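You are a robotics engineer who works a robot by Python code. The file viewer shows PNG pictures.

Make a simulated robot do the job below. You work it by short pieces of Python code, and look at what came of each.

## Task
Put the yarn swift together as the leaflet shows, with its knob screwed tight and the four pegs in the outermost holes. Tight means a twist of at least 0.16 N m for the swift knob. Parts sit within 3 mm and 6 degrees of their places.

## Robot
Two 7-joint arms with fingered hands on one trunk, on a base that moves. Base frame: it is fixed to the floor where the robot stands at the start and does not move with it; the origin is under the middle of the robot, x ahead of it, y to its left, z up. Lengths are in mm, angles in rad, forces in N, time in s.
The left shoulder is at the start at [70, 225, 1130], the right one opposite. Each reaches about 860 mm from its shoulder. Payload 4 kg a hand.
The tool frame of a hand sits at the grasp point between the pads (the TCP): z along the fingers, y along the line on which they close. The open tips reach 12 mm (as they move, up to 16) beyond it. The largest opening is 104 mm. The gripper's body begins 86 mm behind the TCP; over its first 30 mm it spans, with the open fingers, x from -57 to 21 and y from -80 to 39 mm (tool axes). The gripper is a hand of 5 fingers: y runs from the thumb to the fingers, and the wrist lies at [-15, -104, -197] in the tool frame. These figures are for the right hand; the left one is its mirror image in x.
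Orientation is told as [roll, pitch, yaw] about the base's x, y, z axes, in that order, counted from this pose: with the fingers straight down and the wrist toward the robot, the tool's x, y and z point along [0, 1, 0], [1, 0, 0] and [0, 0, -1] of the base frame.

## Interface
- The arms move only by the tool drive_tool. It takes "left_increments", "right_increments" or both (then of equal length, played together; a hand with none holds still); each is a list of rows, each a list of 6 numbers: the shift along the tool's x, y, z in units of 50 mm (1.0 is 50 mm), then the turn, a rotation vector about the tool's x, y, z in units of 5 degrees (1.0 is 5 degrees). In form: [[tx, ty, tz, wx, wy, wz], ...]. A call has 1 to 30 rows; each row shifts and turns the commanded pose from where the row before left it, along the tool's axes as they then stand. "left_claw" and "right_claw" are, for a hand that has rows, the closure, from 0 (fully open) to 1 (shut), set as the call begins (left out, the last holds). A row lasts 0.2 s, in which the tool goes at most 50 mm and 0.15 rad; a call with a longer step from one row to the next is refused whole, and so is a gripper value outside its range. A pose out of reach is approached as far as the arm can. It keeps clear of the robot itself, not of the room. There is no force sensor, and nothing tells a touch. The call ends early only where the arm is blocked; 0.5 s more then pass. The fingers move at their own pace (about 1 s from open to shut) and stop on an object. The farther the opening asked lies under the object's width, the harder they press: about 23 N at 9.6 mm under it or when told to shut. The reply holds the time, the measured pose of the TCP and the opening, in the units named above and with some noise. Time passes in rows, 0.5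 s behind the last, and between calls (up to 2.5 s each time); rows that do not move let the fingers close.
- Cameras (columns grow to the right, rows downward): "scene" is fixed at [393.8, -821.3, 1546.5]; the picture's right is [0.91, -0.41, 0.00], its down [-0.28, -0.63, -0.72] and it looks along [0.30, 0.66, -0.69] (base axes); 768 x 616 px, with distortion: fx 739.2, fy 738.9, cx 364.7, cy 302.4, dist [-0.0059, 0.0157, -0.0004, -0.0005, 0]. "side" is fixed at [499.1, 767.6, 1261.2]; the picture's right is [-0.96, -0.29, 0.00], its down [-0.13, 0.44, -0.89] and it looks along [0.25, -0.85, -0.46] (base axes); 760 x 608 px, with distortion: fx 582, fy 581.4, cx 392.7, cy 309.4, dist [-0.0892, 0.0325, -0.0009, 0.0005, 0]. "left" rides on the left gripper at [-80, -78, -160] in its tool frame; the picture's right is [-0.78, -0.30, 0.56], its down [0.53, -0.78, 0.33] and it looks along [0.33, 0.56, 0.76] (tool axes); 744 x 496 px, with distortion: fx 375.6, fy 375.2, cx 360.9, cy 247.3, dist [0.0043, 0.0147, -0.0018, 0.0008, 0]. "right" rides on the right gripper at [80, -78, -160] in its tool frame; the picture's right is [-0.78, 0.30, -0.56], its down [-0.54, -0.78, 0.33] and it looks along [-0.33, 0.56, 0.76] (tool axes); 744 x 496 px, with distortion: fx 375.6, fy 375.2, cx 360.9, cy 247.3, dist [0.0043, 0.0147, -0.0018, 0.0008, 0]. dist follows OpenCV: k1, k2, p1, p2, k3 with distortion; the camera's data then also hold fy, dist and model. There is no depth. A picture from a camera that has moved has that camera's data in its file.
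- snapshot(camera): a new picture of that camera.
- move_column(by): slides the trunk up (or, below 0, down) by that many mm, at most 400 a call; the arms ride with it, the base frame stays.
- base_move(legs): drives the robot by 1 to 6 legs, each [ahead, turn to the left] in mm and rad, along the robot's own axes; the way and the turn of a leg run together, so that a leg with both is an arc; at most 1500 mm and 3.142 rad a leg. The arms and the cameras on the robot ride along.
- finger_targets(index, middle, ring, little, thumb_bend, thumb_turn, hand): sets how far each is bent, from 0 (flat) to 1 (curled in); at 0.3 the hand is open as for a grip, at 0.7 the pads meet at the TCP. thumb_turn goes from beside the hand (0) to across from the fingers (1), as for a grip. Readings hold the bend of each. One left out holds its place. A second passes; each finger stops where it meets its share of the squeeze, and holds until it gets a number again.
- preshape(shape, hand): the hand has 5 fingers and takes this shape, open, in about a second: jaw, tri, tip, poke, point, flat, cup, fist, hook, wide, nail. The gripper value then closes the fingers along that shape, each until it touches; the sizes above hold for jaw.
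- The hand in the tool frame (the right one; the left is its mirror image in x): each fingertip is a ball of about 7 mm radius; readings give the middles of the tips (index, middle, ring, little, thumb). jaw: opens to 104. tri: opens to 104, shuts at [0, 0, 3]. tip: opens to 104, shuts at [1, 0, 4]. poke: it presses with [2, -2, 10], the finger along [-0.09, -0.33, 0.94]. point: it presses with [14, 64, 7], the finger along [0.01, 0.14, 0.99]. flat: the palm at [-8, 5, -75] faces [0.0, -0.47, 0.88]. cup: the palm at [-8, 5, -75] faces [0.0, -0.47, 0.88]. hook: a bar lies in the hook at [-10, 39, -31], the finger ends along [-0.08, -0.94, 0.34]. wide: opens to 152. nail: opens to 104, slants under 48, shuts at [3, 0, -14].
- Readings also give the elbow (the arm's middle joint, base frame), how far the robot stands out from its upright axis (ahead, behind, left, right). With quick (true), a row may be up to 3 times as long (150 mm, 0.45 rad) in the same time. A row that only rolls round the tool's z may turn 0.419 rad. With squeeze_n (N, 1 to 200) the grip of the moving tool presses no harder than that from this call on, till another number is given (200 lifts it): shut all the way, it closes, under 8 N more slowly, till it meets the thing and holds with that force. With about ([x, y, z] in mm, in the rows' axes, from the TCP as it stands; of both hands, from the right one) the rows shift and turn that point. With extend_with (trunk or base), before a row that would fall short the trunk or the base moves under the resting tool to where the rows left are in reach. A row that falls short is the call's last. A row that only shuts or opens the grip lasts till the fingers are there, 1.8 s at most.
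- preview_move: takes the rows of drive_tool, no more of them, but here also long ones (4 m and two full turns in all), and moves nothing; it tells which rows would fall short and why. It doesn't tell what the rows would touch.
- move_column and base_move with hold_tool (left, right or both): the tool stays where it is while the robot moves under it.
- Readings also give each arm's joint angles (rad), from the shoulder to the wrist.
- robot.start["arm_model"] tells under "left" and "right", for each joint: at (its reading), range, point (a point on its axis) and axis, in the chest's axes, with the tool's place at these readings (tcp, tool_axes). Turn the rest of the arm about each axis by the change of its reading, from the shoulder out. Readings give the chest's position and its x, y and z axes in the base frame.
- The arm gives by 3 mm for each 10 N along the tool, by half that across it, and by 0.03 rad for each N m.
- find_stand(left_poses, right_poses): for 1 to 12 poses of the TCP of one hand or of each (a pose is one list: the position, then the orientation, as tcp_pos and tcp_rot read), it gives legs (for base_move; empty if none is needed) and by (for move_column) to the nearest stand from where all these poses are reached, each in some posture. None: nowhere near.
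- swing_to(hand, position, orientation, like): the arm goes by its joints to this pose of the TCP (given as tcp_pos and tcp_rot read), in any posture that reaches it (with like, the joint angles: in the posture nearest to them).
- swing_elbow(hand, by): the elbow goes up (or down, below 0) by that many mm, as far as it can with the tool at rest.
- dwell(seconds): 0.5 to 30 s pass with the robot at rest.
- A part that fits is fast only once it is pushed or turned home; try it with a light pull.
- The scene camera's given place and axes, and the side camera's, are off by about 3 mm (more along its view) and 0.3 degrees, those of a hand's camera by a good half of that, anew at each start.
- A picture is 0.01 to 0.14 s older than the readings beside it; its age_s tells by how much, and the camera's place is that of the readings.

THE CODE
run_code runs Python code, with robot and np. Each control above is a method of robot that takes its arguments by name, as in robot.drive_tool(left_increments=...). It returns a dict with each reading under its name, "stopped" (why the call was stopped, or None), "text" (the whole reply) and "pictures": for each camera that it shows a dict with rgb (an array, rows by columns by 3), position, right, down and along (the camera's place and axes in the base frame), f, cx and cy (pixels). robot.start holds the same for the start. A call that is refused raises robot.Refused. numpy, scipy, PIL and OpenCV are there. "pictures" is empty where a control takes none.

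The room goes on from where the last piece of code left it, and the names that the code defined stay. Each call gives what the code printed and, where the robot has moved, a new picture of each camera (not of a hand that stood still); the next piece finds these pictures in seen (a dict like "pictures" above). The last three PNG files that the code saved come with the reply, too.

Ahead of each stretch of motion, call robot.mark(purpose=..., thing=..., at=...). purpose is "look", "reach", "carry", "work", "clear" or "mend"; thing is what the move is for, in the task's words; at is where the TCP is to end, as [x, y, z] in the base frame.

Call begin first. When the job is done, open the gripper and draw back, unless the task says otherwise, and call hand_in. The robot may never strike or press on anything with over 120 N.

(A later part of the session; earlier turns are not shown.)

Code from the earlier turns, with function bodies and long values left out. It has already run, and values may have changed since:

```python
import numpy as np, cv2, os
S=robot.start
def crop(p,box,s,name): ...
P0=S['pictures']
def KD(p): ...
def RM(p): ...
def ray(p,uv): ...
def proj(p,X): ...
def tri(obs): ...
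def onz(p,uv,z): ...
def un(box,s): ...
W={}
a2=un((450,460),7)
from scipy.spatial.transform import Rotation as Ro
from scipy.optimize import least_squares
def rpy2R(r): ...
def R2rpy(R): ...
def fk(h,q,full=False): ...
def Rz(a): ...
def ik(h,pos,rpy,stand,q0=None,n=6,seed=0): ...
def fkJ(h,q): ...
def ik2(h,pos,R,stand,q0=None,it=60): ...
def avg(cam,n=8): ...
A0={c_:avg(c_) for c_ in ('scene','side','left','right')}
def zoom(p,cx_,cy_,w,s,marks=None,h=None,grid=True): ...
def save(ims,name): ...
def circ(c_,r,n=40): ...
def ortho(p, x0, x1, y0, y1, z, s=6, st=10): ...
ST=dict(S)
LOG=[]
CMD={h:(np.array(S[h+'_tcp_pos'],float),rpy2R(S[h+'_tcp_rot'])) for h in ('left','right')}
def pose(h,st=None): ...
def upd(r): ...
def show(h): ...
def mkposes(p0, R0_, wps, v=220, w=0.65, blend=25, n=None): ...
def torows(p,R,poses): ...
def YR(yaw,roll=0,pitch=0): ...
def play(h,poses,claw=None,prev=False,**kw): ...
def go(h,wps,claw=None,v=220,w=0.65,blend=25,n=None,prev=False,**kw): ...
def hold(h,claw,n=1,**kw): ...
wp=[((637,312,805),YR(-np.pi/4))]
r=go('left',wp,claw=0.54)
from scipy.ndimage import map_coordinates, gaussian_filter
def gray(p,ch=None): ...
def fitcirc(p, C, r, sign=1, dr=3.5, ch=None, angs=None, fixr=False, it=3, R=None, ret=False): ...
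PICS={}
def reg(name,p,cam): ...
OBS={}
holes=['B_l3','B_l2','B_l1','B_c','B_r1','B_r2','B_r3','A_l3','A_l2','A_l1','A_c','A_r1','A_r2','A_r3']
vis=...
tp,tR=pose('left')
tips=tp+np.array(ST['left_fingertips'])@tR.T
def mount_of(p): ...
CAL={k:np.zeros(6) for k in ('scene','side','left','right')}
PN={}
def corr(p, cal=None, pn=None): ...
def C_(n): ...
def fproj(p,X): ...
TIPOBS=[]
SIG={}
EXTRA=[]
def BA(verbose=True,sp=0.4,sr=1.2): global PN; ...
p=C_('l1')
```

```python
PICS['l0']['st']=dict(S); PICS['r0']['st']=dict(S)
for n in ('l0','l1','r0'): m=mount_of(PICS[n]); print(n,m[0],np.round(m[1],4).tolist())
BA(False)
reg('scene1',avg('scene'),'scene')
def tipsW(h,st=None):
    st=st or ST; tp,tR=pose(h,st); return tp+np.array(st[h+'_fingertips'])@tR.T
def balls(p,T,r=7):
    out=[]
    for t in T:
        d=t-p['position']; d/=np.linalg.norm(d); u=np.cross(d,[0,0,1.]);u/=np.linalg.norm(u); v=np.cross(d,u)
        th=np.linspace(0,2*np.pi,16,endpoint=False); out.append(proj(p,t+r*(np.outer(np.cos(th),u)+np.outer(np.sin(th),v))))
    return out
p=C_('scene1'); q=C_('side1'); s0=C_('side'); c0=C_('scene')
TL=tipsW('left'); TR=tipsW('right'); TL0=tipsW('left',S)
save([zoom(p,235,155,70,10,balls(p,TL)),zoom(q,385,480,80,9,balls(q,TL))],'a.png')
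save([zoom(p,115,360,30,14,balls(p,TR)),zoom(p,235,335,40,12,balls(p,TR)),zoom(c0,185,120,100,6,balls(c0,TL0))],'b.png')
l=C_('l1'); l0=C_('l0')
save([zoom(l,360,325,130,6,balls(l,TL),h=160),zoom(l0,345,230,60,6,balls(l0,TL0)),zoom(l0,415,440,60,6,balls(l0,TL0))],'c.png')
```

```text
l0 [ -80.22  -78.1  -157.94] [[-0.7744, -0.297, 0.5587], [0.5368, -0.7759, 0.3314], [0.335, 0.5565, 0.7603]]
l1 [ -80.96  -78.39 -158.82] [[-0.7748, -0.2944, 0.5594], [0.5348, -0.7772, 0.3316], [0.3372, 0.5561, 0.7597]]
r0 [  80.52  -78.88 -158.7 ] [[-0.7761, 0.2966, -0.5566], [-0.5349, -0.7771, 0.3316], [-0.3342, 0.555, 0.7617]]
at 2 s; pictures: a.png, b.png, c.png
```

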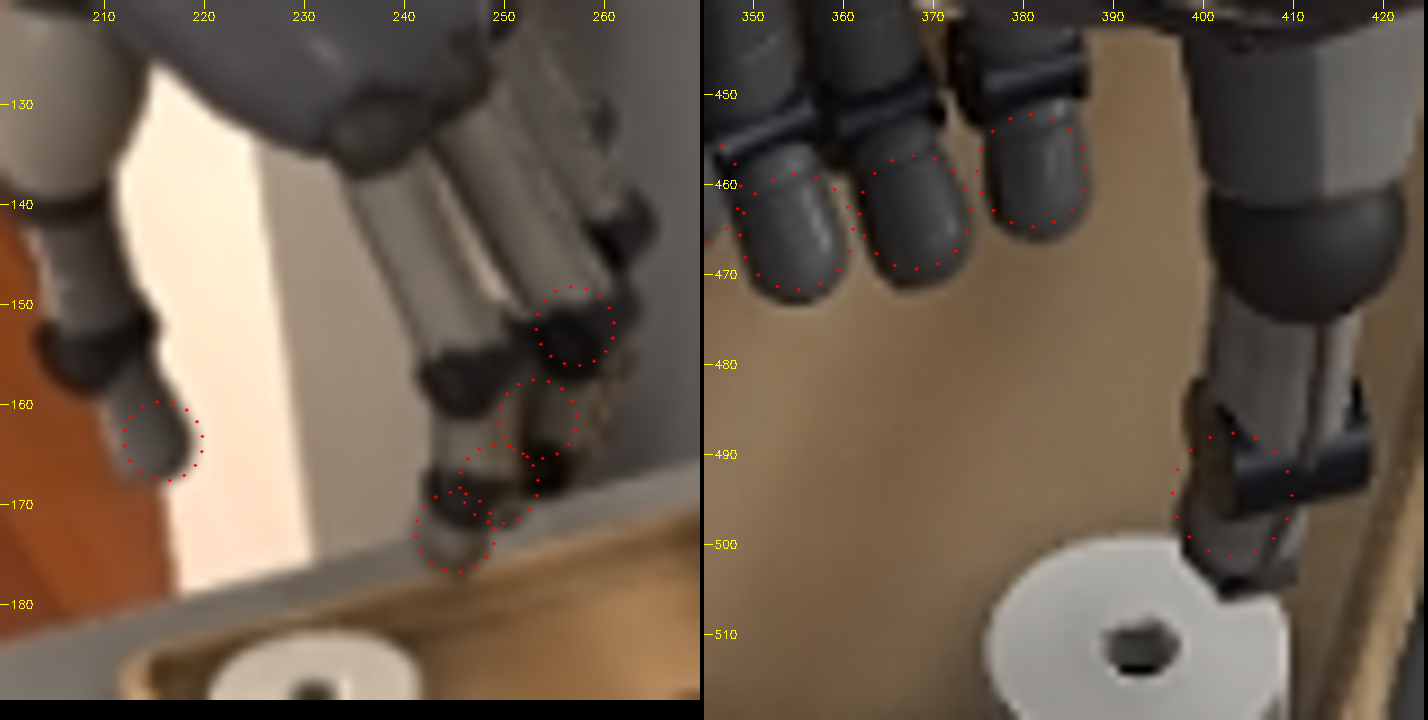

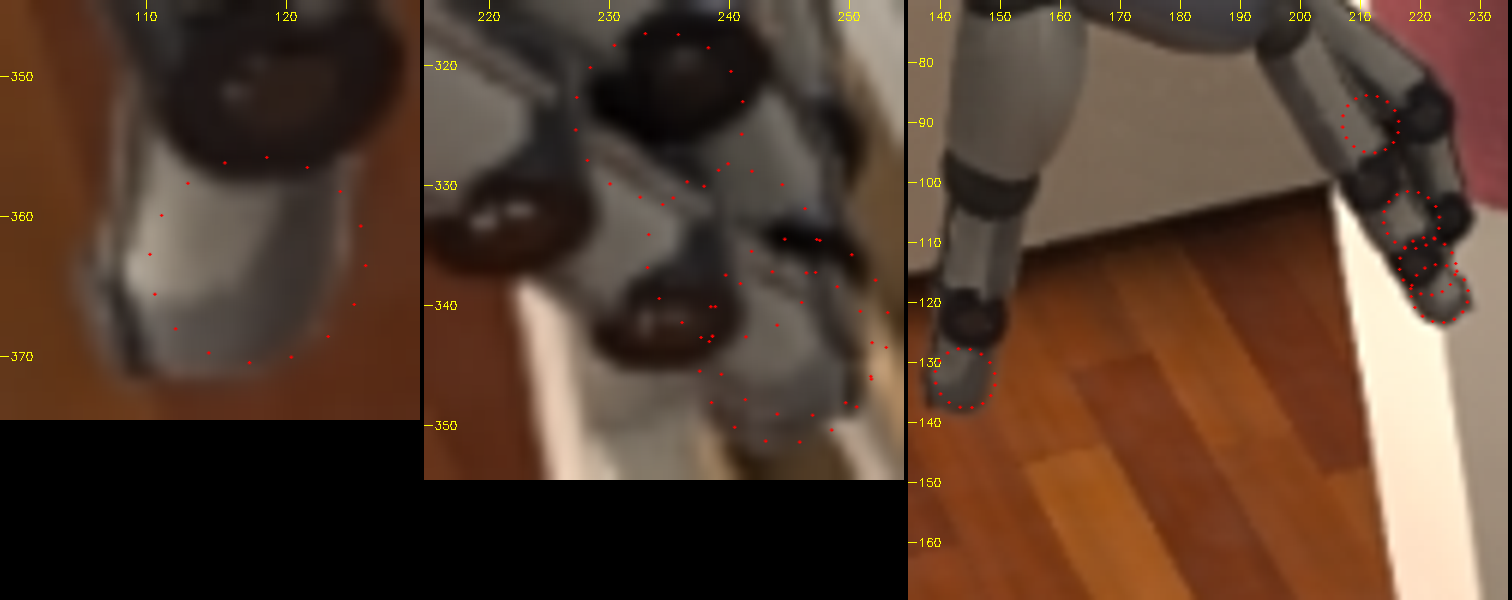

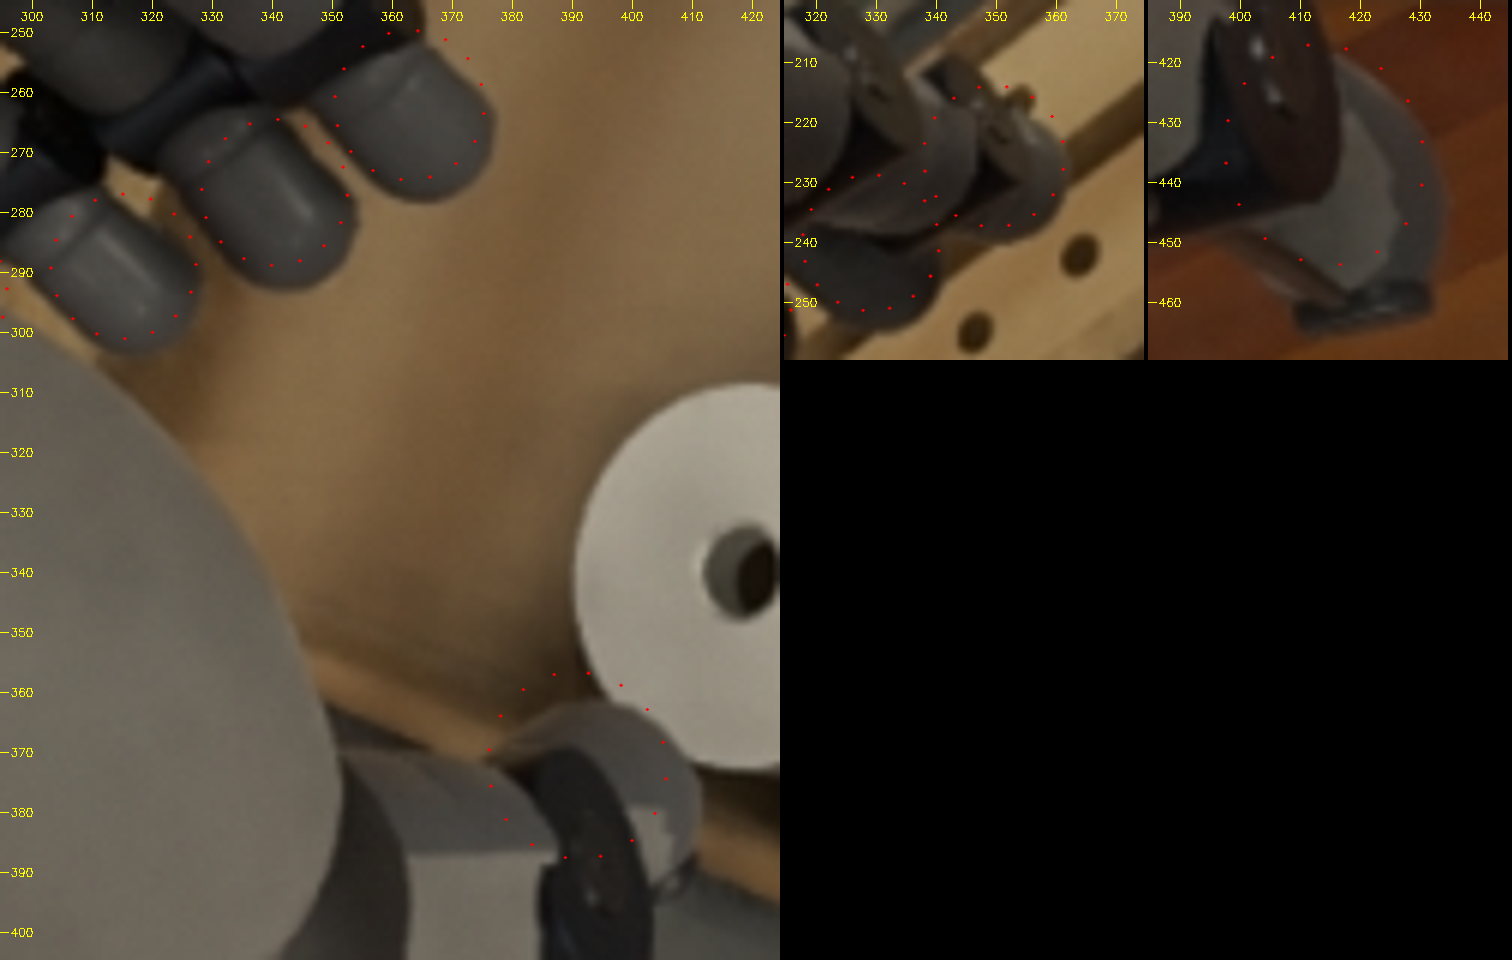

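```python
T1=np.array(PICS['l1']['st']['left_fingertips']); T0=np.array(S['left_fingertips'])
TIPOBS[:]=[('l1',T1[0],(365,266.3),2.),('l1',T1[1],(342.3,281),2.),('l1',T1[2],(316.3,291.8),2.),('l1',T1[4],(396,377),3.),('l0',T0[0],(350.5,228.5),2.),('l0',T0[1],(329.5,243),2.5)]
FIX=[] # fixed-camera sightings of known world points
def fixobs(n,name,X,uv,sg,sx=0.7):
    W[name]=np.array(X,float); OBS[n,name]=np.array(uv,float); SIG[n,name]=sg
    EXTRA.append(lambda Xd,X=np.array(X,float),name=name:(Xd[name]-X)/sx)
fixobs('scene','tL0',TL[0],(245,173.2),.6); fixobs('scene','tL4',TL[4],(214.8,163.8),.7)
fixobs('side','tL1',TL[1],(367.5,465.3),.8); fixobs('side','tL0b',TL[0],(381.8,459.7),.8)
fixobs('scene','tR4',TR[4],(116.5,364),1.2); fixobs('scene','tL00',TL0[0],(224,119),.6)
BA()
for k in ['B_c','A_c','washer']: print(k,W[k],BA.sd[k])
l=C_('l1'); q=C_('side'); w=W['washer']
save([ortho(l,595,660,290,350,w[2]-1,9),ortho(q,595,660,290,350,w[2]-1,9)],'a.png')
save([zoom(q,395,515,60,10,[proj(q,circ(w,19)),(proj(q,circ(w-[0,0,12],19)),(0,255,0))]),zoom(l,425,350,100,7,[proj(l,circ(w,19)),(proj(l,circ(w-[0,0,12],19)),(0,255,0)),(proj(l,circ(w-[0,0,12],4.3,16)),(0,255,0))])],'b.png')
```

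```text
cal scene [-2.88 -2.14  5.59  1.99 -0.89  5.22]
cal side [ 0.75  0.92  4.54  0.53 -1.07  0.48]
cal left [-2.16 -1.54 -1.15  2.67 -1.54  1.29]
cal right [ 1.02 -0.17  1.1   0.37 -1.87 -0.99]
pn l0 [-0.22 -0.08  0.09 -0.46  0.18  0.46]
pn r0 [ 0.04 -0.05  0.01 -0.08 -0.1  -0.25]
pn l1 [ 0.14  0.11 -0.09  0.41  0.2  -0.04]
res scene 0.18 0.74
res side 0.14 0.41
res l0 0.06 0.14
res r0 0.03 0.04
res l1 0.04 0.06
res ('tip', 'l1', (np.float64(-5.4), np.float64(31.4), np.float64(3.9))) 0.97 1.23
res ('tip', 'l1', (np.float64(11.1), np.float64(31.6), np.float64(3.8))) 1.1 1.53
res ('tip', 'l1', (np.float64(27.4), np.float64(31.6), np.float64(-0.1))) 0.38 0.53
res ('tip', 'l1', (np.float64(0.3), np.float64(-30.4), np.float64(2.6))) 2.71 3.4
res ('tip', 'l0', (np.float64(-6.1), np.float64(57.7), np.float64(2.9))) 0.24 0.26
res ('tip', 'l0', (np.float64(11.1), np.float64(59.4), np.float64(4.6))) 0.58 0.72
B_c [747.76 115.84 775.46] [0.61 0.62 0.67]
A_c [792.62 117.04 766.31] [0.67 0.65 0.74]
washer [633.5  314.08 754.65] [0.53 0.51 0.69]
at 2 s; pictures: a.png, b.png
```

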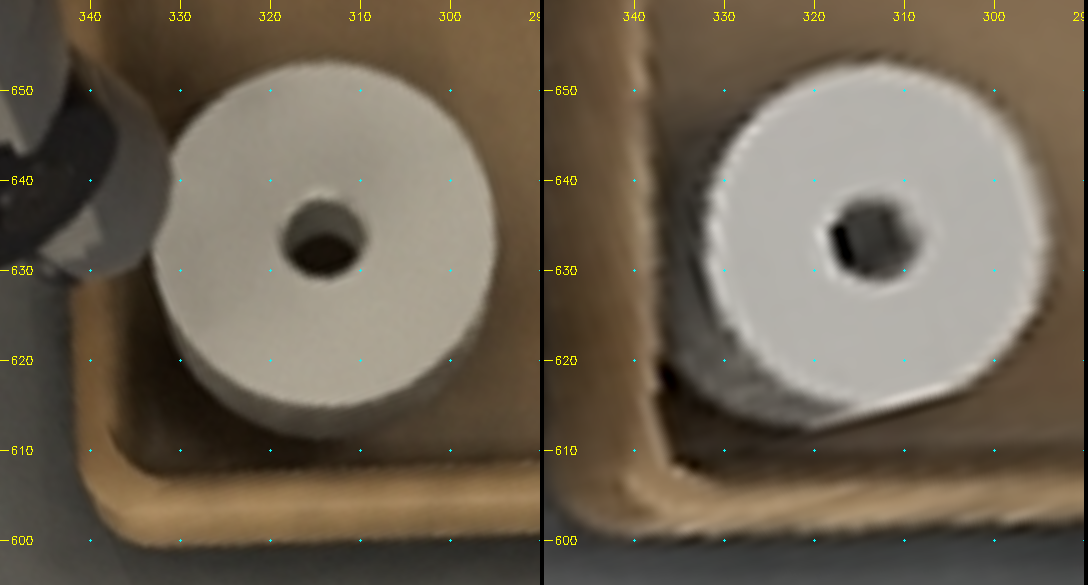

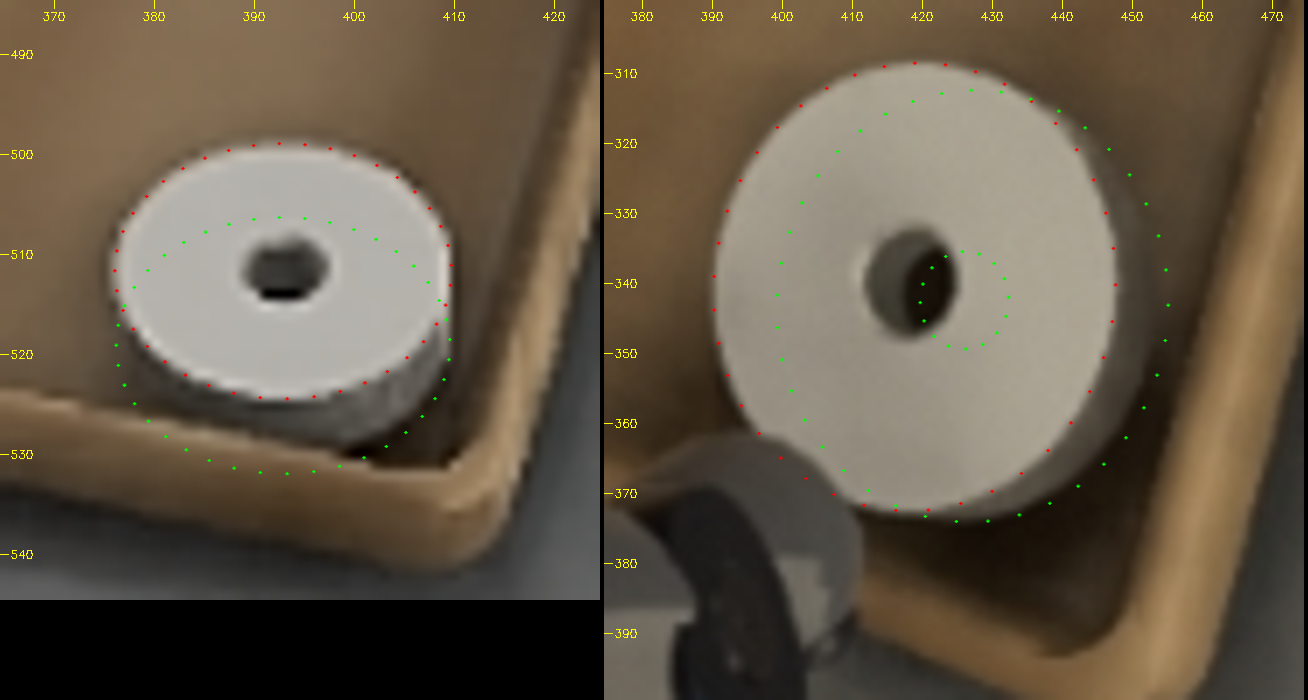

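```python
Rw=YR(-np.pi/4)
robot.mark(purpose='reach',thing='washer',at=[640,305,756])
ps=mkposes(*CMD['left'],[((635.9,309.0,770),Rw),((635.9,309.0,760.6),Rw)],v=80,blend=5)
ps+=[(np.array(x),Rw) for x in [(637.3,307.6,760.1),(640,304.9,760),(642.3,302.6,760),(641.3,303.6,759.2),(640.2,304.7,757.3),(640.2,304.7,756.2)]]
r=play('left',ps)
```

```text
t 5.0 left pos [641.4 303.4 756.9] rpy [-0.001, 0.006, -0.784] open 44.1 stopped None | meas-cmd [ 1.2 -1.3  0.7] [0.0035, 0.005, 0.0014]
   tips [[-6.2, 30.5, 2.8], [10.4, 29.7, 2.9], [27.4, 31.6, -0.1], [41.4, 33.3, -11.8], [0.5, -23.8, 1.9]] q [ 0.7   0.55 -0.36  1.13  1.09 -1.24 -0.77] chest [0.3, 0.1, 1130.1]
at 5 s; pictures: scene, left, side
```

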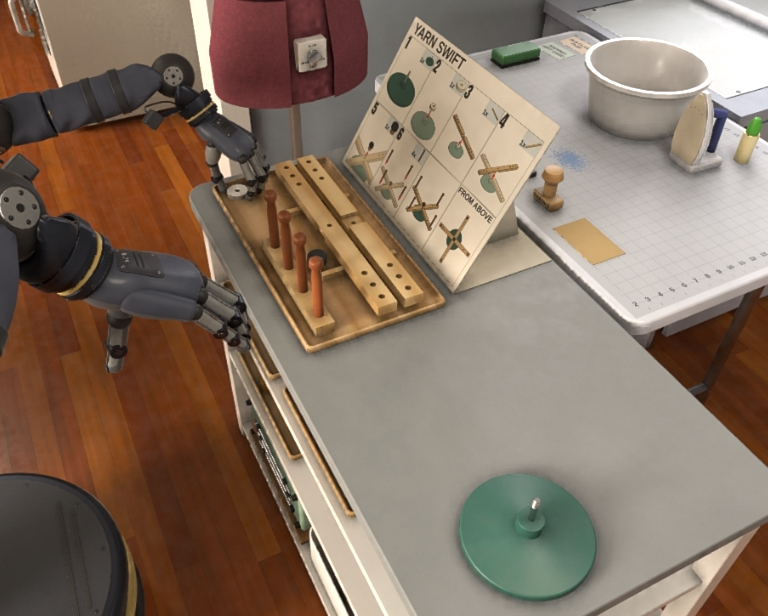

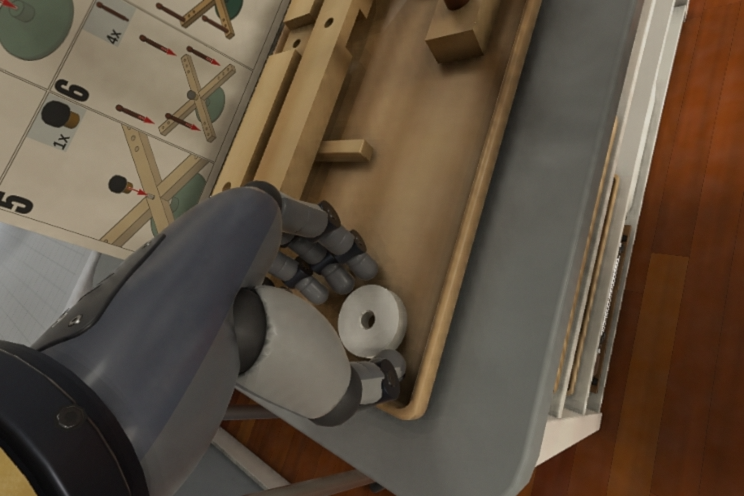

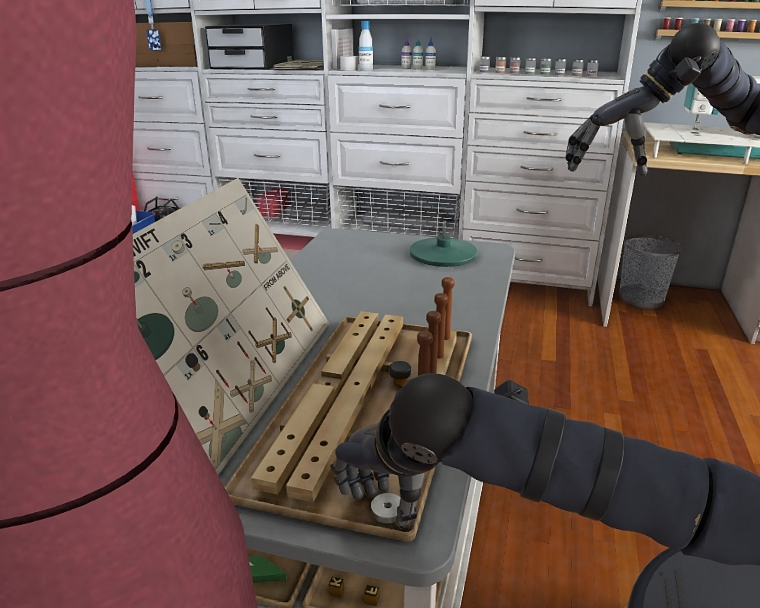

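```python
reg('l2',seen['left'],'left'); l=C_('l2'); TL=tipsW('left'); print(TL)
o=fitcirc(l,onz(l,(368,320),754.6),4.4); print(o)
tp,tR=pose('left'); print('in tool',tR.T@(o[0]-tp))
o2=fitcirc(l,o[0],19,sign=-1); print(o2)
q=corr(reg('tmp',seen['side'],'side')); p=corr(reg('tmp',seen['scene'],'scene'))
save([zoom(l,370,330,160,5,balls(l,TL)+[proj(l,circ(o[0],19))],h=180),zoom(q,385,500,80,8,balls(q,TL))],'a.png')
save([zoom(p,238,180,70,10,balls(p,TL))],'b.png')
```

```text
[[658.6  277.48 753.92]
 [669.76 289.8  753.81]
 [683.12 300.49 756.78]
 [694.27 309.16 768.46]
 [624.89 320.57 755.14]]
(array([644.28, 306.27, 754.6 ]), np.float64(4.344383812508918), np.float64(0.11671352644983557))
in tool [4.07 0.02 2.3 ]
(array([644.97, 306.31, 754.6 ]), np.float64(18.91292627988577), np.float64(0.09412535190718785))
at 5 s; pictures: a.png, b.png
```

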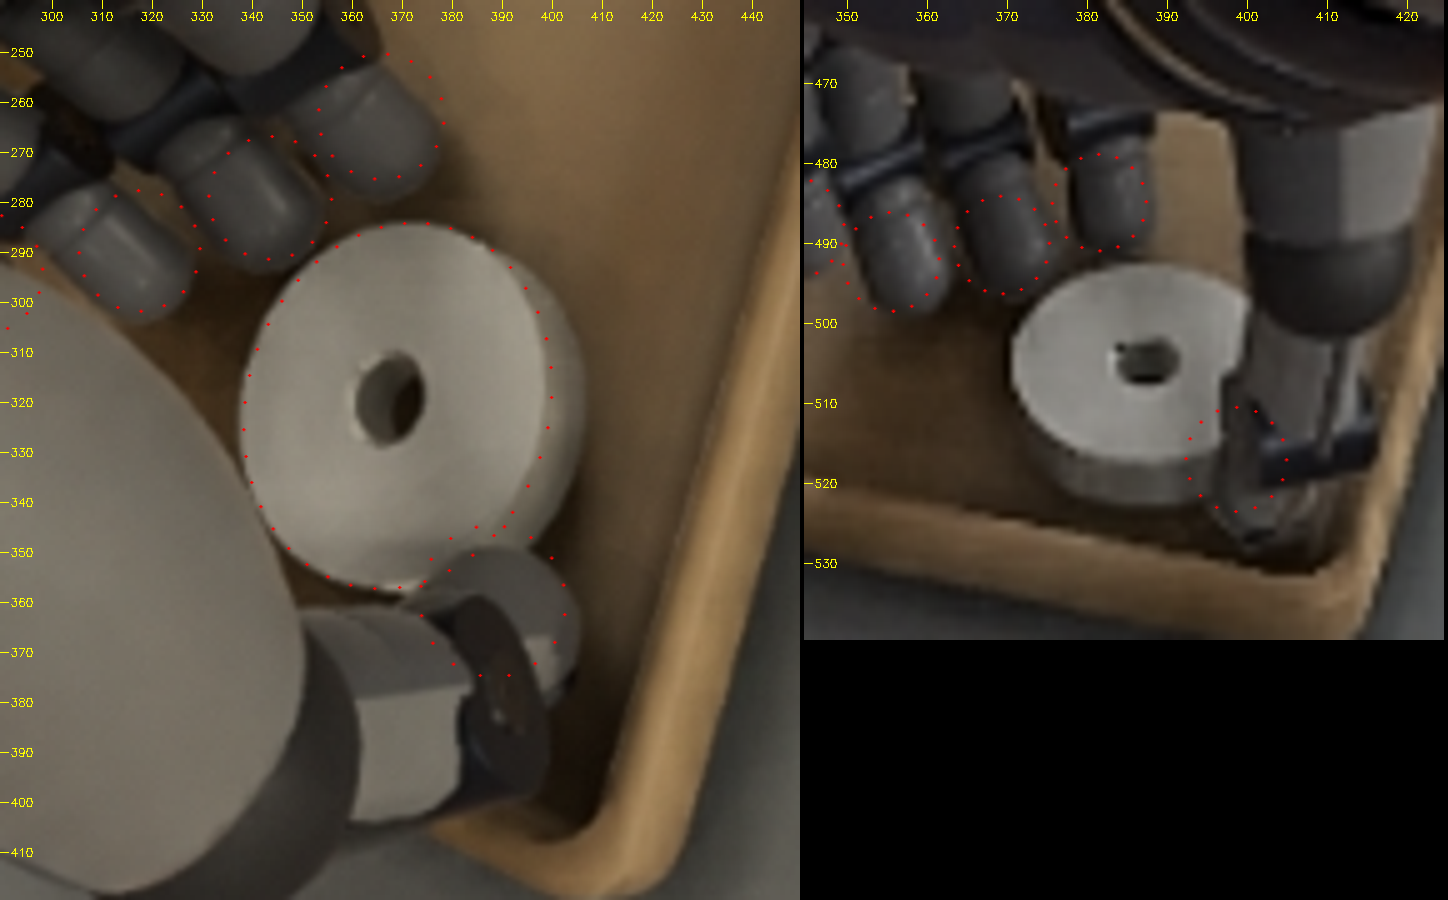

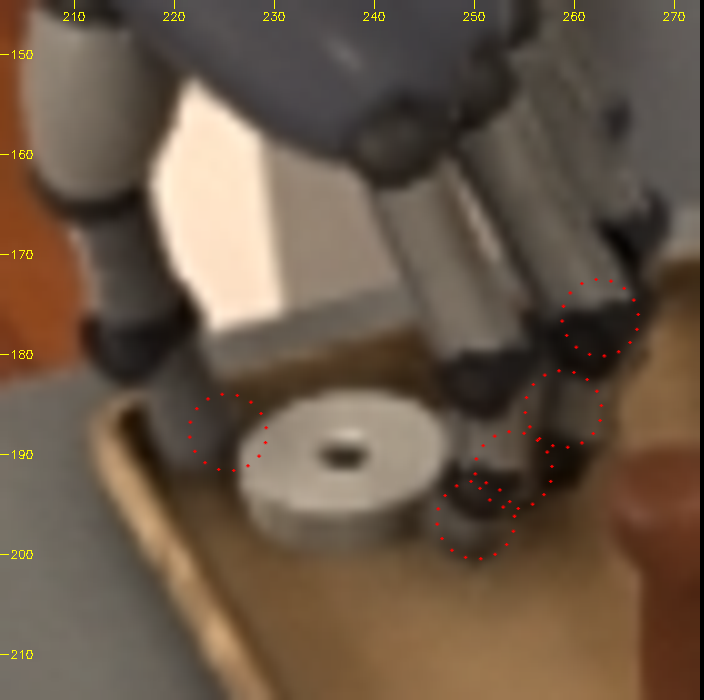

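```python
hold('left',0.76,n=1,squeeze_n=14)
reg('l3',robot.snapshot(camera='left')['pictures']['left'],'left')
robot.mark(purpose='carry',thing='washer',at=[753,-495,783])
p0=CMD['left'][0]
r=go('left',[(p0+[0,0,45],Rw)],v=70)
```

```text
t 5.7 left pos [640.7 304.4 757.3] rpy [-0.001, 0.003, -0.782] open 31.7 stopped None | meas-cmd [ 0.5 -0.3  1.1] [0.0014, 0.0028, 0.0034]
   tips [[-6.5, 21.9, 4.0], [10.2, 23.2, 4.1], [27.2, 19.6, 0.0], [42.7, 21.6, -11.9], [-0.4, -23.4, 2.3]] q [ 0.7   0.55 -0.36  1.13  1.09 -1.24 -0.78] chest [-0.3, 0.1, 1131.4]
t 7.4 left pos [639.7 303.7 801.2] rpy [-0.001, 0.002, -0.783] open 28.8 stopped None | meas-cmd [-0.5 -1.   0. ] [0.0007, 0.0021, 0.0024]
   tips [[-6.5, 21.9, 4.0], [10.2, 23.2, 4.1], [26.6, 16.3, -0.1], [43.4, 20.1, -12.2], [0.1, -22.0, 2.8]] q [ 0.74  0.58 -0.35  1.21  1.1  -1.32 -0.71] chest [-0.2, 0.3, 1129.7]
at 7 s; pictures: scene, left, side
```

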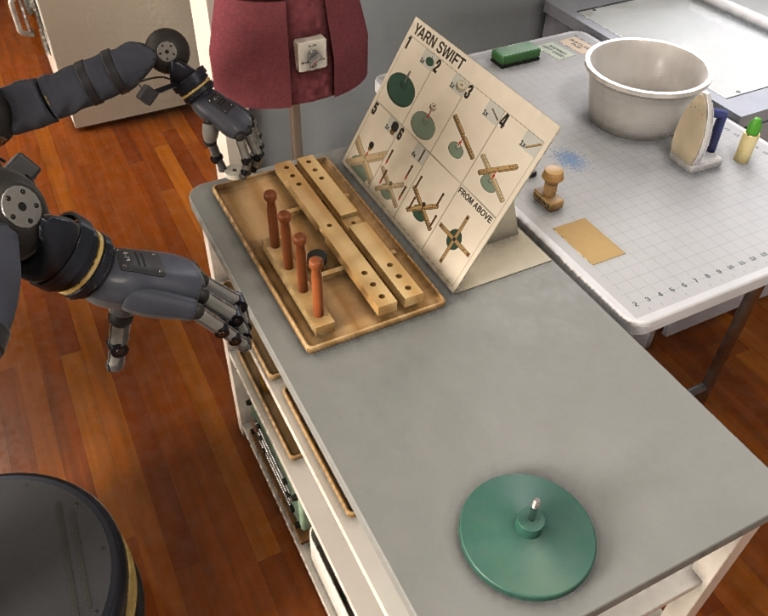

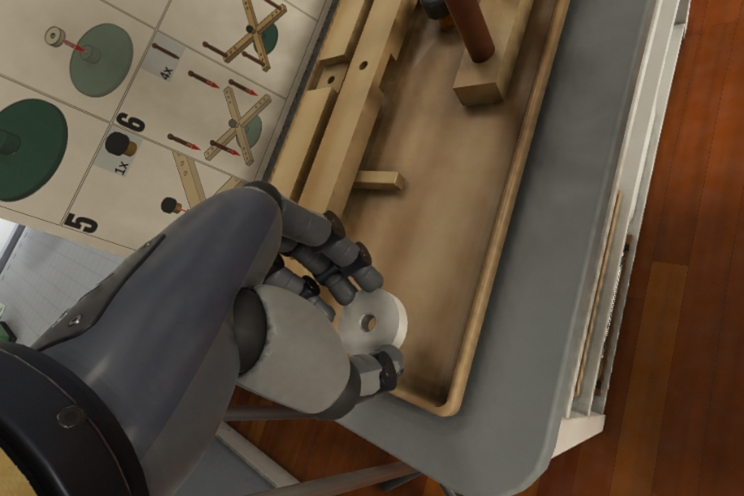

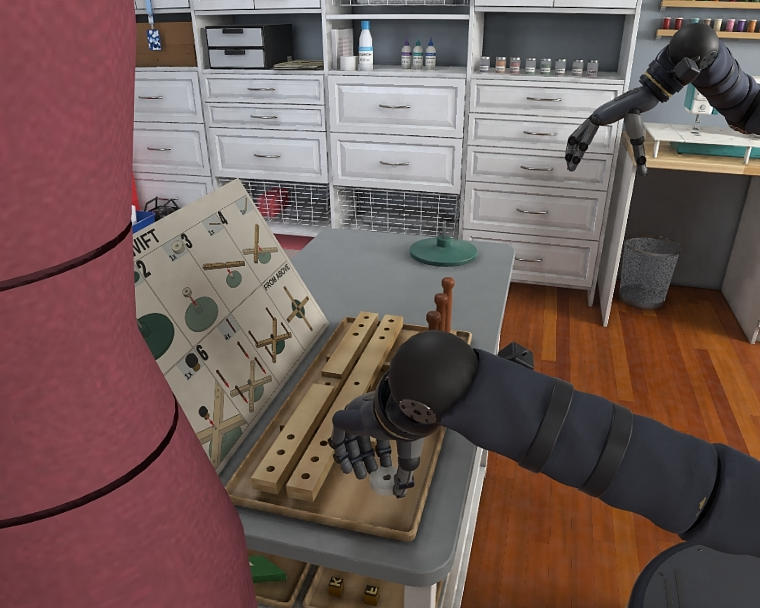

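```python
reg('l4',seen['left'],'left'); l=C_('l4'); l3=C_('l3')
q=corr(reg('tmp',seen['side'],'side')); p=corr(reg('tmp',seen['scene'],'scene'))
save([zoom(l3,370,325,100,7),zoom(l,370,325,100,7)],'a.png')
save([zoom(q,385,478,60,10),zoom(p,238,165,60,10)],'b.png')
sc=C_('scene'); sd=C_('side1') if False else corr(PICS['side1'])
X,e=tri([(sc,a2(570,413)),(sd,(443.3,237.3))]); print('hub',X,e)
X2,e=tri([(sc,a2(610,280)),(sd,(444.2,221))]); print('top',X2,e)
print(fitcirc(sc,X,16,sign=0,dr=3), fitcirc(sc,[X[0],X[1],750],84,sign=1,dr=6,ch=(1,0,0),angs=range(-40,80,4)))
```

```text
hub [ 751.74 -491.47  779.65] [[0.1, -0.1], [0.1, 0.0]]
top [ 751.49 -491.27  819.73] [[-0.1, 0.1], [-0.0, -0.0]]
(array([ 750.9 , -491.3 ,  779.65]), np.float64(15.768482153743328), np.float64(0.11077334880465983)) (array([ 749.62, -491.07,  750.  ]), np.float64(81.61171451983002), np.float64(0.11291594290895546))
at 7 s; pictures: a.png, b.png
```

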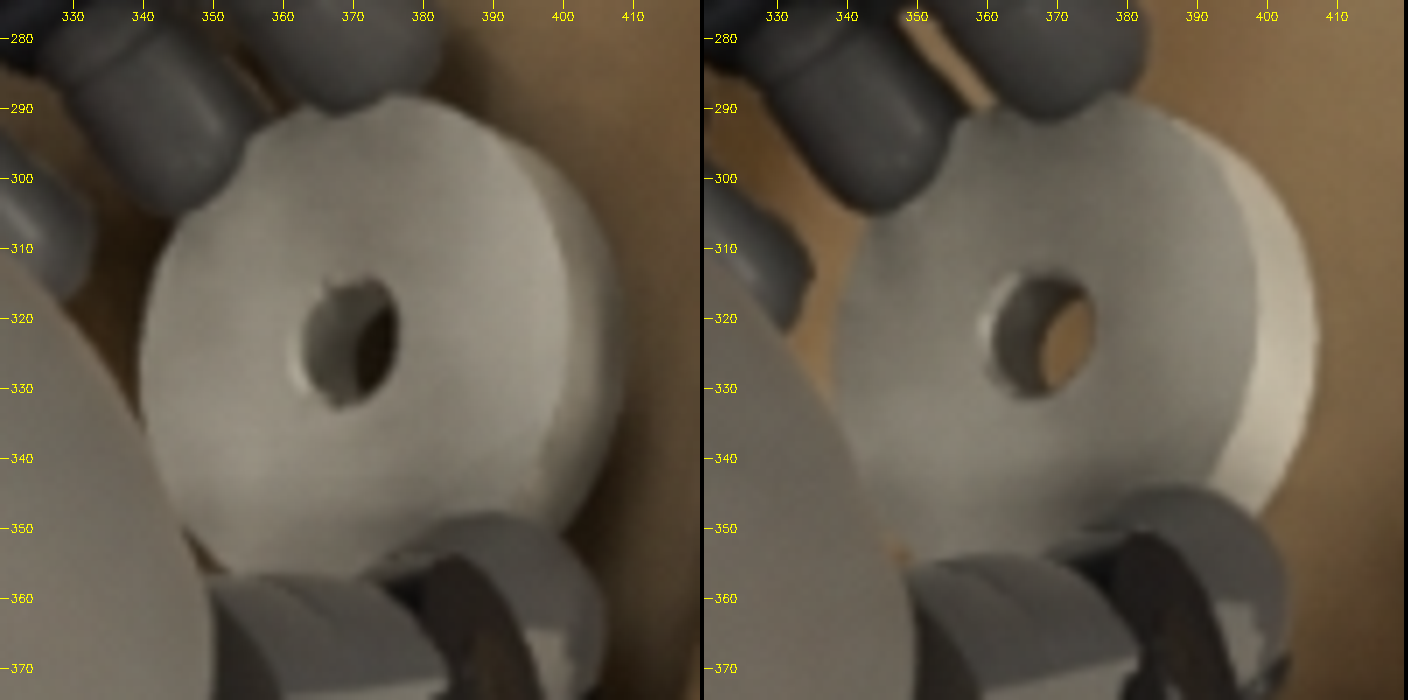

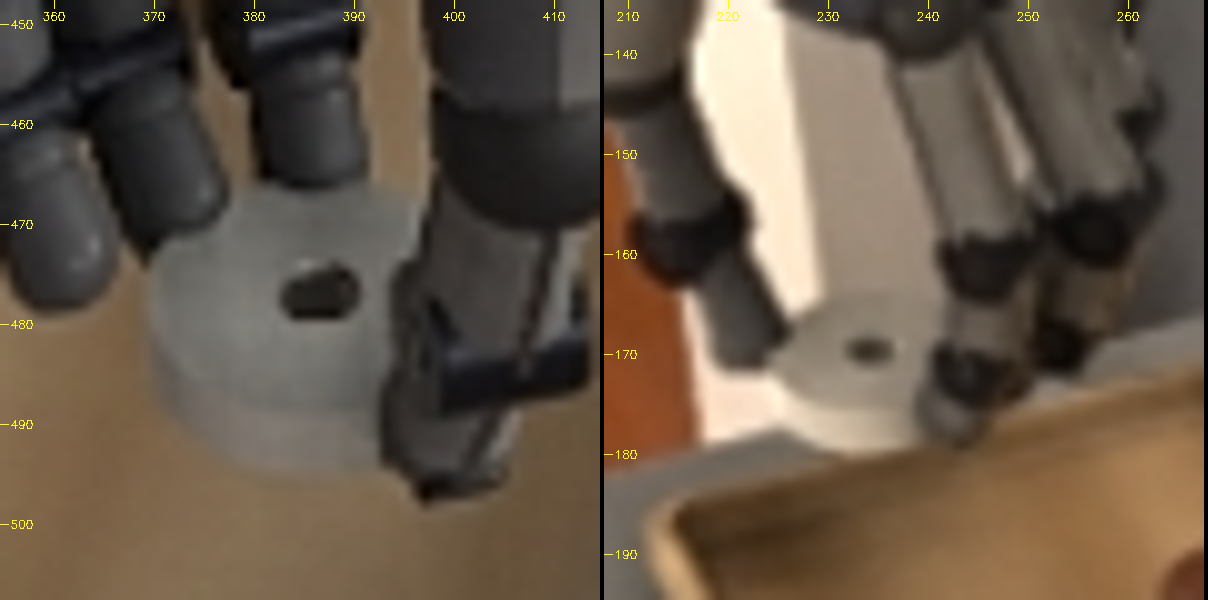

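```python
SP=np.array([751.2,-491.3,819.7])
STAND1=(240,-190,-0.35,1130)
HS=np.array([[6,59,3,10],[-43,57,-19,10],[-28,60,0,10],[0,55,-45,14],[-45,45,-55,14],[0,-60,2,10],[0,-60,-50,18],[-18,-20,-100,48],[-15,-104,-197,52],[80,-78,-160,30],[-15,-60,-150,42]],float)
mo,mR=np.array([80.3,-78.5,-159.]),mount_of(PICS['r0'])[1]
def campic(h,p,R):
    b_=PICS['r0' if h=='right' else 'l1']; o_,R_=mount_of(b_); q=dict(b_); Rc=R_@R.T
    q.update(position=p+R@o_,right=Rc[0],down=Rc[1],along=Rc[2]); return q
def segd(P,a_,b_):
    d=b_-a_; t=np.clip(((P-a_)@d)/(d@d),0,1); return np.linalg.norm(P-(a_+t[:,None]*d),axis=1)
res=[]
for az in (-110,-125,-140,-155):
  for pitch in (0,-0.3,-0.5):
    for dist in (270,310,350):
      for el in (20,28):
        for aa in (-0.35,-0.15,0.1):
            cp=SP+dist*np.array([np.cos(np.radians(el))*np.cos(np.radians(az)),np.cos(np.radians(el))*np.sin(np.radians(az)),np.sin(np.radians(el))])
            yaw=np.radians(az+180)-aa; R=YR(yaw,0,pitch); p=cp-R@mo
            uv=proj(campic('right',p,R),[SP+[0,0,45],SP-[0,0,45]])
            if uv[:,1].min()<25 or uv[:,0].min()<40: continue
            if any((u>335 and v>165) for u,v in uv): continue
            Pw=p+HS[:,:3]@R.T
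            cl=min((segd(Pw,SP+[0,-215,z],SP+[0,215,z])-HS[:,3]-16).min() for z in (-30,10,50))
            cl2=min((segd(Pw,SP+[-215,0,z],SP+[215,0,z])-HS[:,3]-16).min() for z in (-30,10,50))
            oc=(segd(Pw,SP,sc['position'])-HS[:,3]).min(); zt=(Pw[:,2]-HS[:,3]).min()-742
            if min(cl,cl2)<35 or oc<40 or zt<45: continue
            m,q=ik2('right',p,R,STAND1,q0=ST['right_joint angles'])
            if m>0.08: res.append((az,pitch,dist,el,aa,p,round(yaw,2),round(cl),round(cl2),round(oc),round(zt),round(m,2),uv.mean(0)))
for x in res: print(x)
def arcs(legs,n=12):
    x=np.zeros(3); out=[x.copy()]
    for a_,t in legs:
        for i in range(n):
            x[:2]+=a_/n*np.sinc(t/n/2/np.pi)*np.array([np.cos(x[2]+t/n/2),np.sin(x[2]+t/n/2)]); x[2]+=t/n; out.append(x.copy())
    return np.array(out)
s=least_squares(lambda v:np.r_[(arcs([(v[0],v[1]),(v[2],v[3])])[-1]-[240,-190,-.35])*[1,1,300],.05*(v[0]-v[2])],[150,-1,150,.6]); LEGS=[[round(s.x[0]),round(s.x[1],3)],[round(s.x[2]),round(s.x[3],3)]]; print(LEGS)
for x in arcs(LEGS)[::3]: print(x, x[:2]+(Rz(x[2])@[560,60,0])[:2], x[:2]+(Rz(x[2])@[430,-400,0])[:2])
```

```text
(-140, 0, 350, 28, -0.35, array([ 623.23, -662.01,  825.02]), np.float64(1.05), 37, 91, 92, 70, np.float64(0.69), array([455.82, 109.44]))
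(-155, 0, 310, 28, -0.35, array([ 615.42, -608.14,  806.24]), np.float64(0.79), 39, 46, 70, 51, np.float64(0.75), array([457.1, 108.4]))
(-155, 0, 350, 28, -0.35, array([ 583.41, -623.07,  825.02]), np.float64(0.79), 72, 60, 87, 70, np.float64(0.67), array([455.82, 109.44]))
(-155, -0.3, 350, 28, -0.15, array([ 617.16, -621.3 ,  855.31]), np.float64(0.59), 45, 67, 57, 84, np.float64(0.65), array([330.73, 152.99]))
(-155, -0.3, 350, 28, 0.1, array([ 612.77, -657.45,  855.31]), np.float64(0.34), 49, 116, 92, 84, np.float64(0.6), array([256.78,  94.01]))
(-155, -0.5, 350, 20, -0.15, array([ 618.43, -616.89,  837.51]), np.float64(0.59), 47, 65, 70, 55, np.float64(0.48), array([319.55, 174.28]))
(-155, -0.5, 350, 20, 0.1, array([ 616.61, -658.2 ,  837.51]), np.float64(0.34), 50, 118, 104, 55, np.float64(0.44), array([240.24, 114.26]))
(-155, -0.5, 350, 28, 0.1, array([ 634.61, -649.81,  882.11]), np.float64(0.34), 45, 115, 71, 100, np.float64(0.6), array([209.56, 163.79]))
[[160, np.float64(-1.162)], [160, np.float64(0.812)]]
[0. 0. 0.] [560.  60.] [ 430. -400.]
[39.44 -5.77 -0.29] [ 593.16 -108.68] [ 336.85 -512.18]
[ 75.57 -22.59  -0.58] [ 576.62 -279.8 ] [ 215.47 -592.97]
[105.38 -49.06  -0.87] [ 511.75 -439.01] [  76.04 -635.61]
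[126.35 -82.96  -1.16] [ 404.01 -572.97] [ -69.77 -636.53]
[ 145.85 -117.8    -0.96] [ 516.6  -541.77] [  65.37 -699.54]
[ 171.98 -148.     -0.76] [ 620.59 -488.51] [ 210.44 -734.02]
[ 203.66 -172.31   -0.55] [ 711.71 -415.39] [ 359.47 -738.54]
[ 239.59 -189.73   -0.35] [ 786.21 -325.39] [ 506.36 -712.93]
at 7 s; pictures: none, as the robot has not moved
```

```python
def chestT(st):
    A=np.array(st['chest axes']); return np.array(st['chest position'],float),Rz(np.arctan2(A[0][1],A[0][0]))
def base(legs,**kw):
    c0,R0c=chestT(ST); r=upd(robot.base_move(legs=legs,**kw)); c1,R1c=chestT(ST); Q=R1c@R0c.T
    for h in CMD:
        if kw.get('hold_tool') in (h,'both'): continue
        p,R=CMD[h]; CMD[h]=(c1+Q@(p-c0),Q@R)
    print(r['stopped'],r['robot x, y, heading'],ST['chest position'],ST['chest axes'][0]); show('left'); show('right'); return r
s=least_squares(lambda v:(arcs([(60,v[0]),(v[1],0),(50,v[2])])[-1]-[240,-190,-.35])*[1,1,300],[-.7,200,.4])
LEGS=[[60,round(float(s.x[0]),3)],[round(float(s.x[1])),0],[50,round(float(s.x[2]),3)]]; print(LEGS)
robot.mark(purpose='carry',thing='washer',at=[751,-491,783])
go('left',[((625,280,900),YR(-.75)),((560,80,935),YR(-.65))],v=220,blend=50)
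r=base(LEGS)
```

```text
[[60, -0.777], [202, 0], [50, 0.427]]
t 9.9 left pos [559.5  78.1 935.8] rpy [0.001, -0.002, -0.654] open 26.6 stopped None | meas-cmd [-0.5 -1.9  0.8] [-0.0004, -0.0022, -0.004]
   tips [[-6.5, 20.5, 2.9], [10.7, 21.9, 4.4], [26.8, 15.7, -0.4], [42.4, 17.9, -12.0], [0.8, -22.7, 3.4]] q [ 0.85  0.35 -0.57  1.83  0.78 -1.65  0.16] chest [-0.3, 0.3, 1129.7]
stopped in leg 3: the robot was blocked; the commanded pose is now the measured one [230.3, -180.9, -0.459] [227.3, -184.5, 1130.1] [0.8939, -0.4483, -0.0002]
t 20.2 left pos [ 765.  -366.2  936. ] rpy [0.003, -0.006, -1.118] open 28.8 stopped stopped in leg 3: the robot was blocked; the commanded pose is now the measured one | meas-cmd [ 1.14 -1.71  0.6 ] [-0.0041, -0.0053, -0.003]
   tips [[-6.5, 20.5, 2.9], [11.5, 22.5, 2.7], [26.8, 15.7, -0.4], [42.4, 17.9, -12.0], [-0.4, -21.8, 2.2]] q [ 0.86  0.35 -0.57  1.83  0.78 -1.65  0.16] chest [227.3, -184.5, 1130.1]
t 20.2 right pos [ 483.3 -637.2 1016.6] rpy [0.0, 0.0, -0.467] open 103.6 stopped stopped in leg 3: the robot was blocked; the commanded pose is now the measured one | meas-cmd [ 2.17  0.97 -0.2 ] [0.0, 0.0, -0.002]
   tips [[5.9, 58.1, 2.8], [-11.1, 59.1, 3.7], [-28.0, 58.9, -0.4], [-43.3, 57.3, -19.5], [-0.1, -58.6, 2.2]] q [ 1.05  1.32 -0.66  2.36  1.24 -1.57  0.92] chest [227.3, -184.5, 1130.1]
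at 20 s; pictures: scene, right, left, side
```

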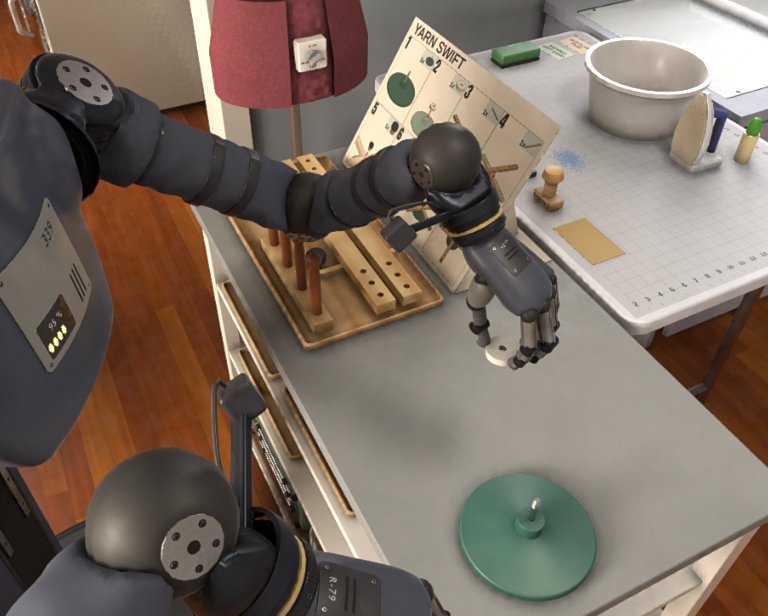

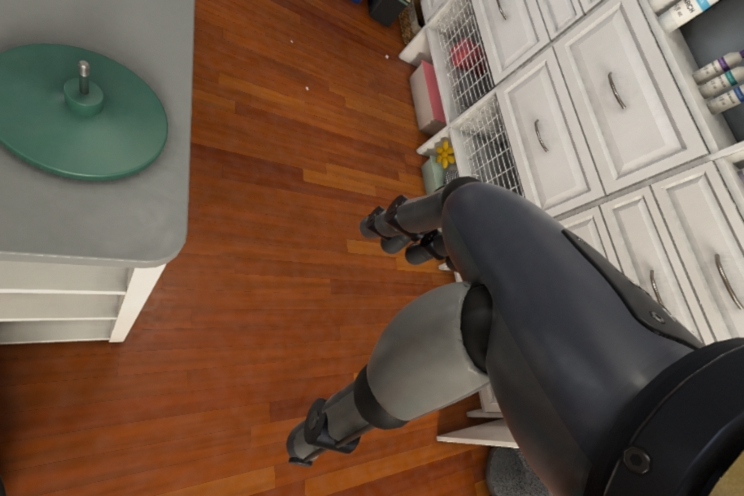

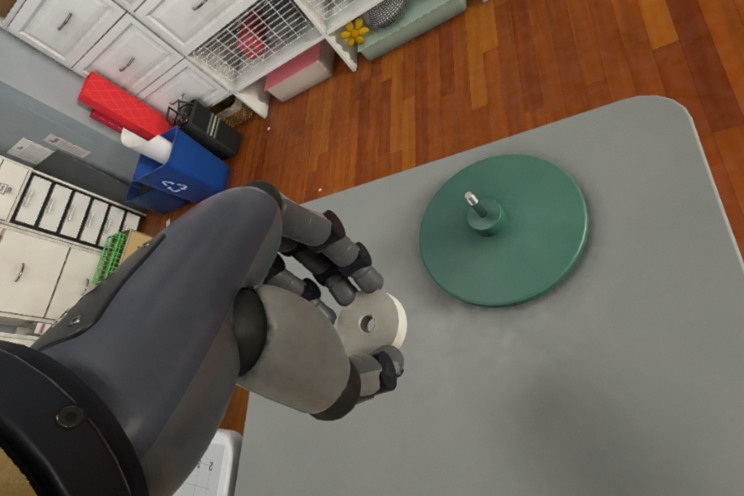

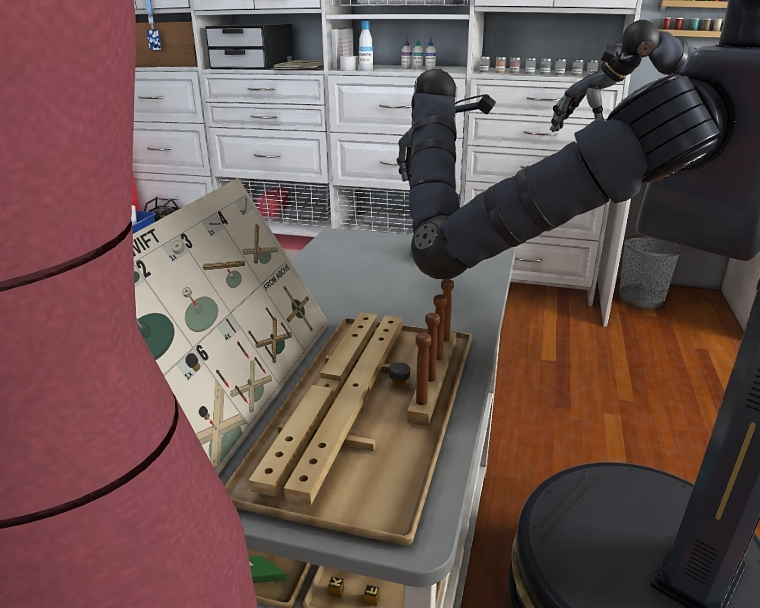

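```python
print(ST['text'])
reg('l5',seen['left'],'left'); reg('r1',seen['right'],'right')
sd2=corr(reg('side2',avg('side',4),'side')); sc2=corr(reg('scene2',avg('scene',4),'scene'))
for h in ['B_l3','B_c','B_r3','A_l3','A_r3']:
    o=fitcirc(sd2,W[h],4.6,dr=4.5,it=5); print(h,o[0]-W[h],o[1:])
s0=corr(PICS['side1'])
save([zoom(s0,400,330,160,4,h=200),zoom(sd2,400,330,160,4,h=200)],'a.png')
d=np.abs(sc2['rgb'].astype(int)-PICS['scene1']['rgb']).astype(np.uint8); d2=np.abs(sd2['rgb'].astype(int)-PICS['side']['rgb']).astype(np.uint8)
save([np.clip(d*3.,0,255).astype(np.uint8),np.clip(d2*3.,0,255).astype(np.uint8)],'b.png')
```

```text
t: 20.2
left_tcp_pos: [765.0, -366.2, 936.0]
left_tcp_rot: [0.003, -0.006, -1.118]
left_opening: 28.8
left_shape: jaw
left_bend: [0.6, 0.59, 0.64, 0.64, 0.59, 1.0]
left_fingertips: [[-6.5, 20.5, 2.9], [11.5, 22.5, 2.7], [26.8, 15.7, -0.4], [42.4, 17.9, -12.0], [-0.4, -21.8, 2.2]]
left_joint angles: [0.859, 0.353, -0.567, 1.831, 0.782, -1.648, 0.161]
left_elbow: [658.6, -33.8, 935.6]
right_tcp_pos: [483.3, -637.2, 1016.6]
right_tcp_rot: [0.0, 0.0, -0.467]
right_opening: 103.6
right_shape: jaw
right_bend: [0.3, 0.3, 0.3, 0.3, 0.3, 0.97]
right_fingertips: [[5.9, 58.1, 2.8], [-11.1, 59.1, 3.7], [-28.0, 58.9, -0.4], [-43.3, 57.3, -19.5], [-0.1, -58.6, 2.2]]
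right_joint angles: [1.049, 1.319, -0.656, 2.363, 1.237, -1.571, 0.922]
right_elbow: [127.5, -741.0, 1099.8]
trunk travel left (down, up): [-625.0, 315.0]
robot x, y, heading: [230.3, -180.9, -0.459]
stands out: [625.0, 270.0, 402.0, 616.0]
chest position: [227.3, -184.5, 1130.1]
chest axes: [[0.8939, -0.4483, -0.0002], [0.4483, 0.8939, 0.0], [0.0001, -0.0001, 1.0]]
stopped in leg 3: the robot was blocked; the commanded pose is now the measured one
B_l3 [1.07 4.17 0.  ] (np.float64(5.057797924345154), np.float64(0.09871856191802175))
B_c [0.5  4.13 0.  ] (np.float64(4.0607628246775835), np.float64(0.1938972338798015))
B_r3 [-0.22  4.1   0.  ] (np.float64(4.576423089455248), np.float64(0.20821556251623097))
A_l3 [0.82 3.78 0.  ] (np.float64(5.009870793892638), np.float64(0.1112278291818698))
A_r3 [0.03 4.28 0.  ] (np.float64(4.886007602716249), np.float64(0.23642776524714026))
at 21 s; pictures: a.png, b.png
```

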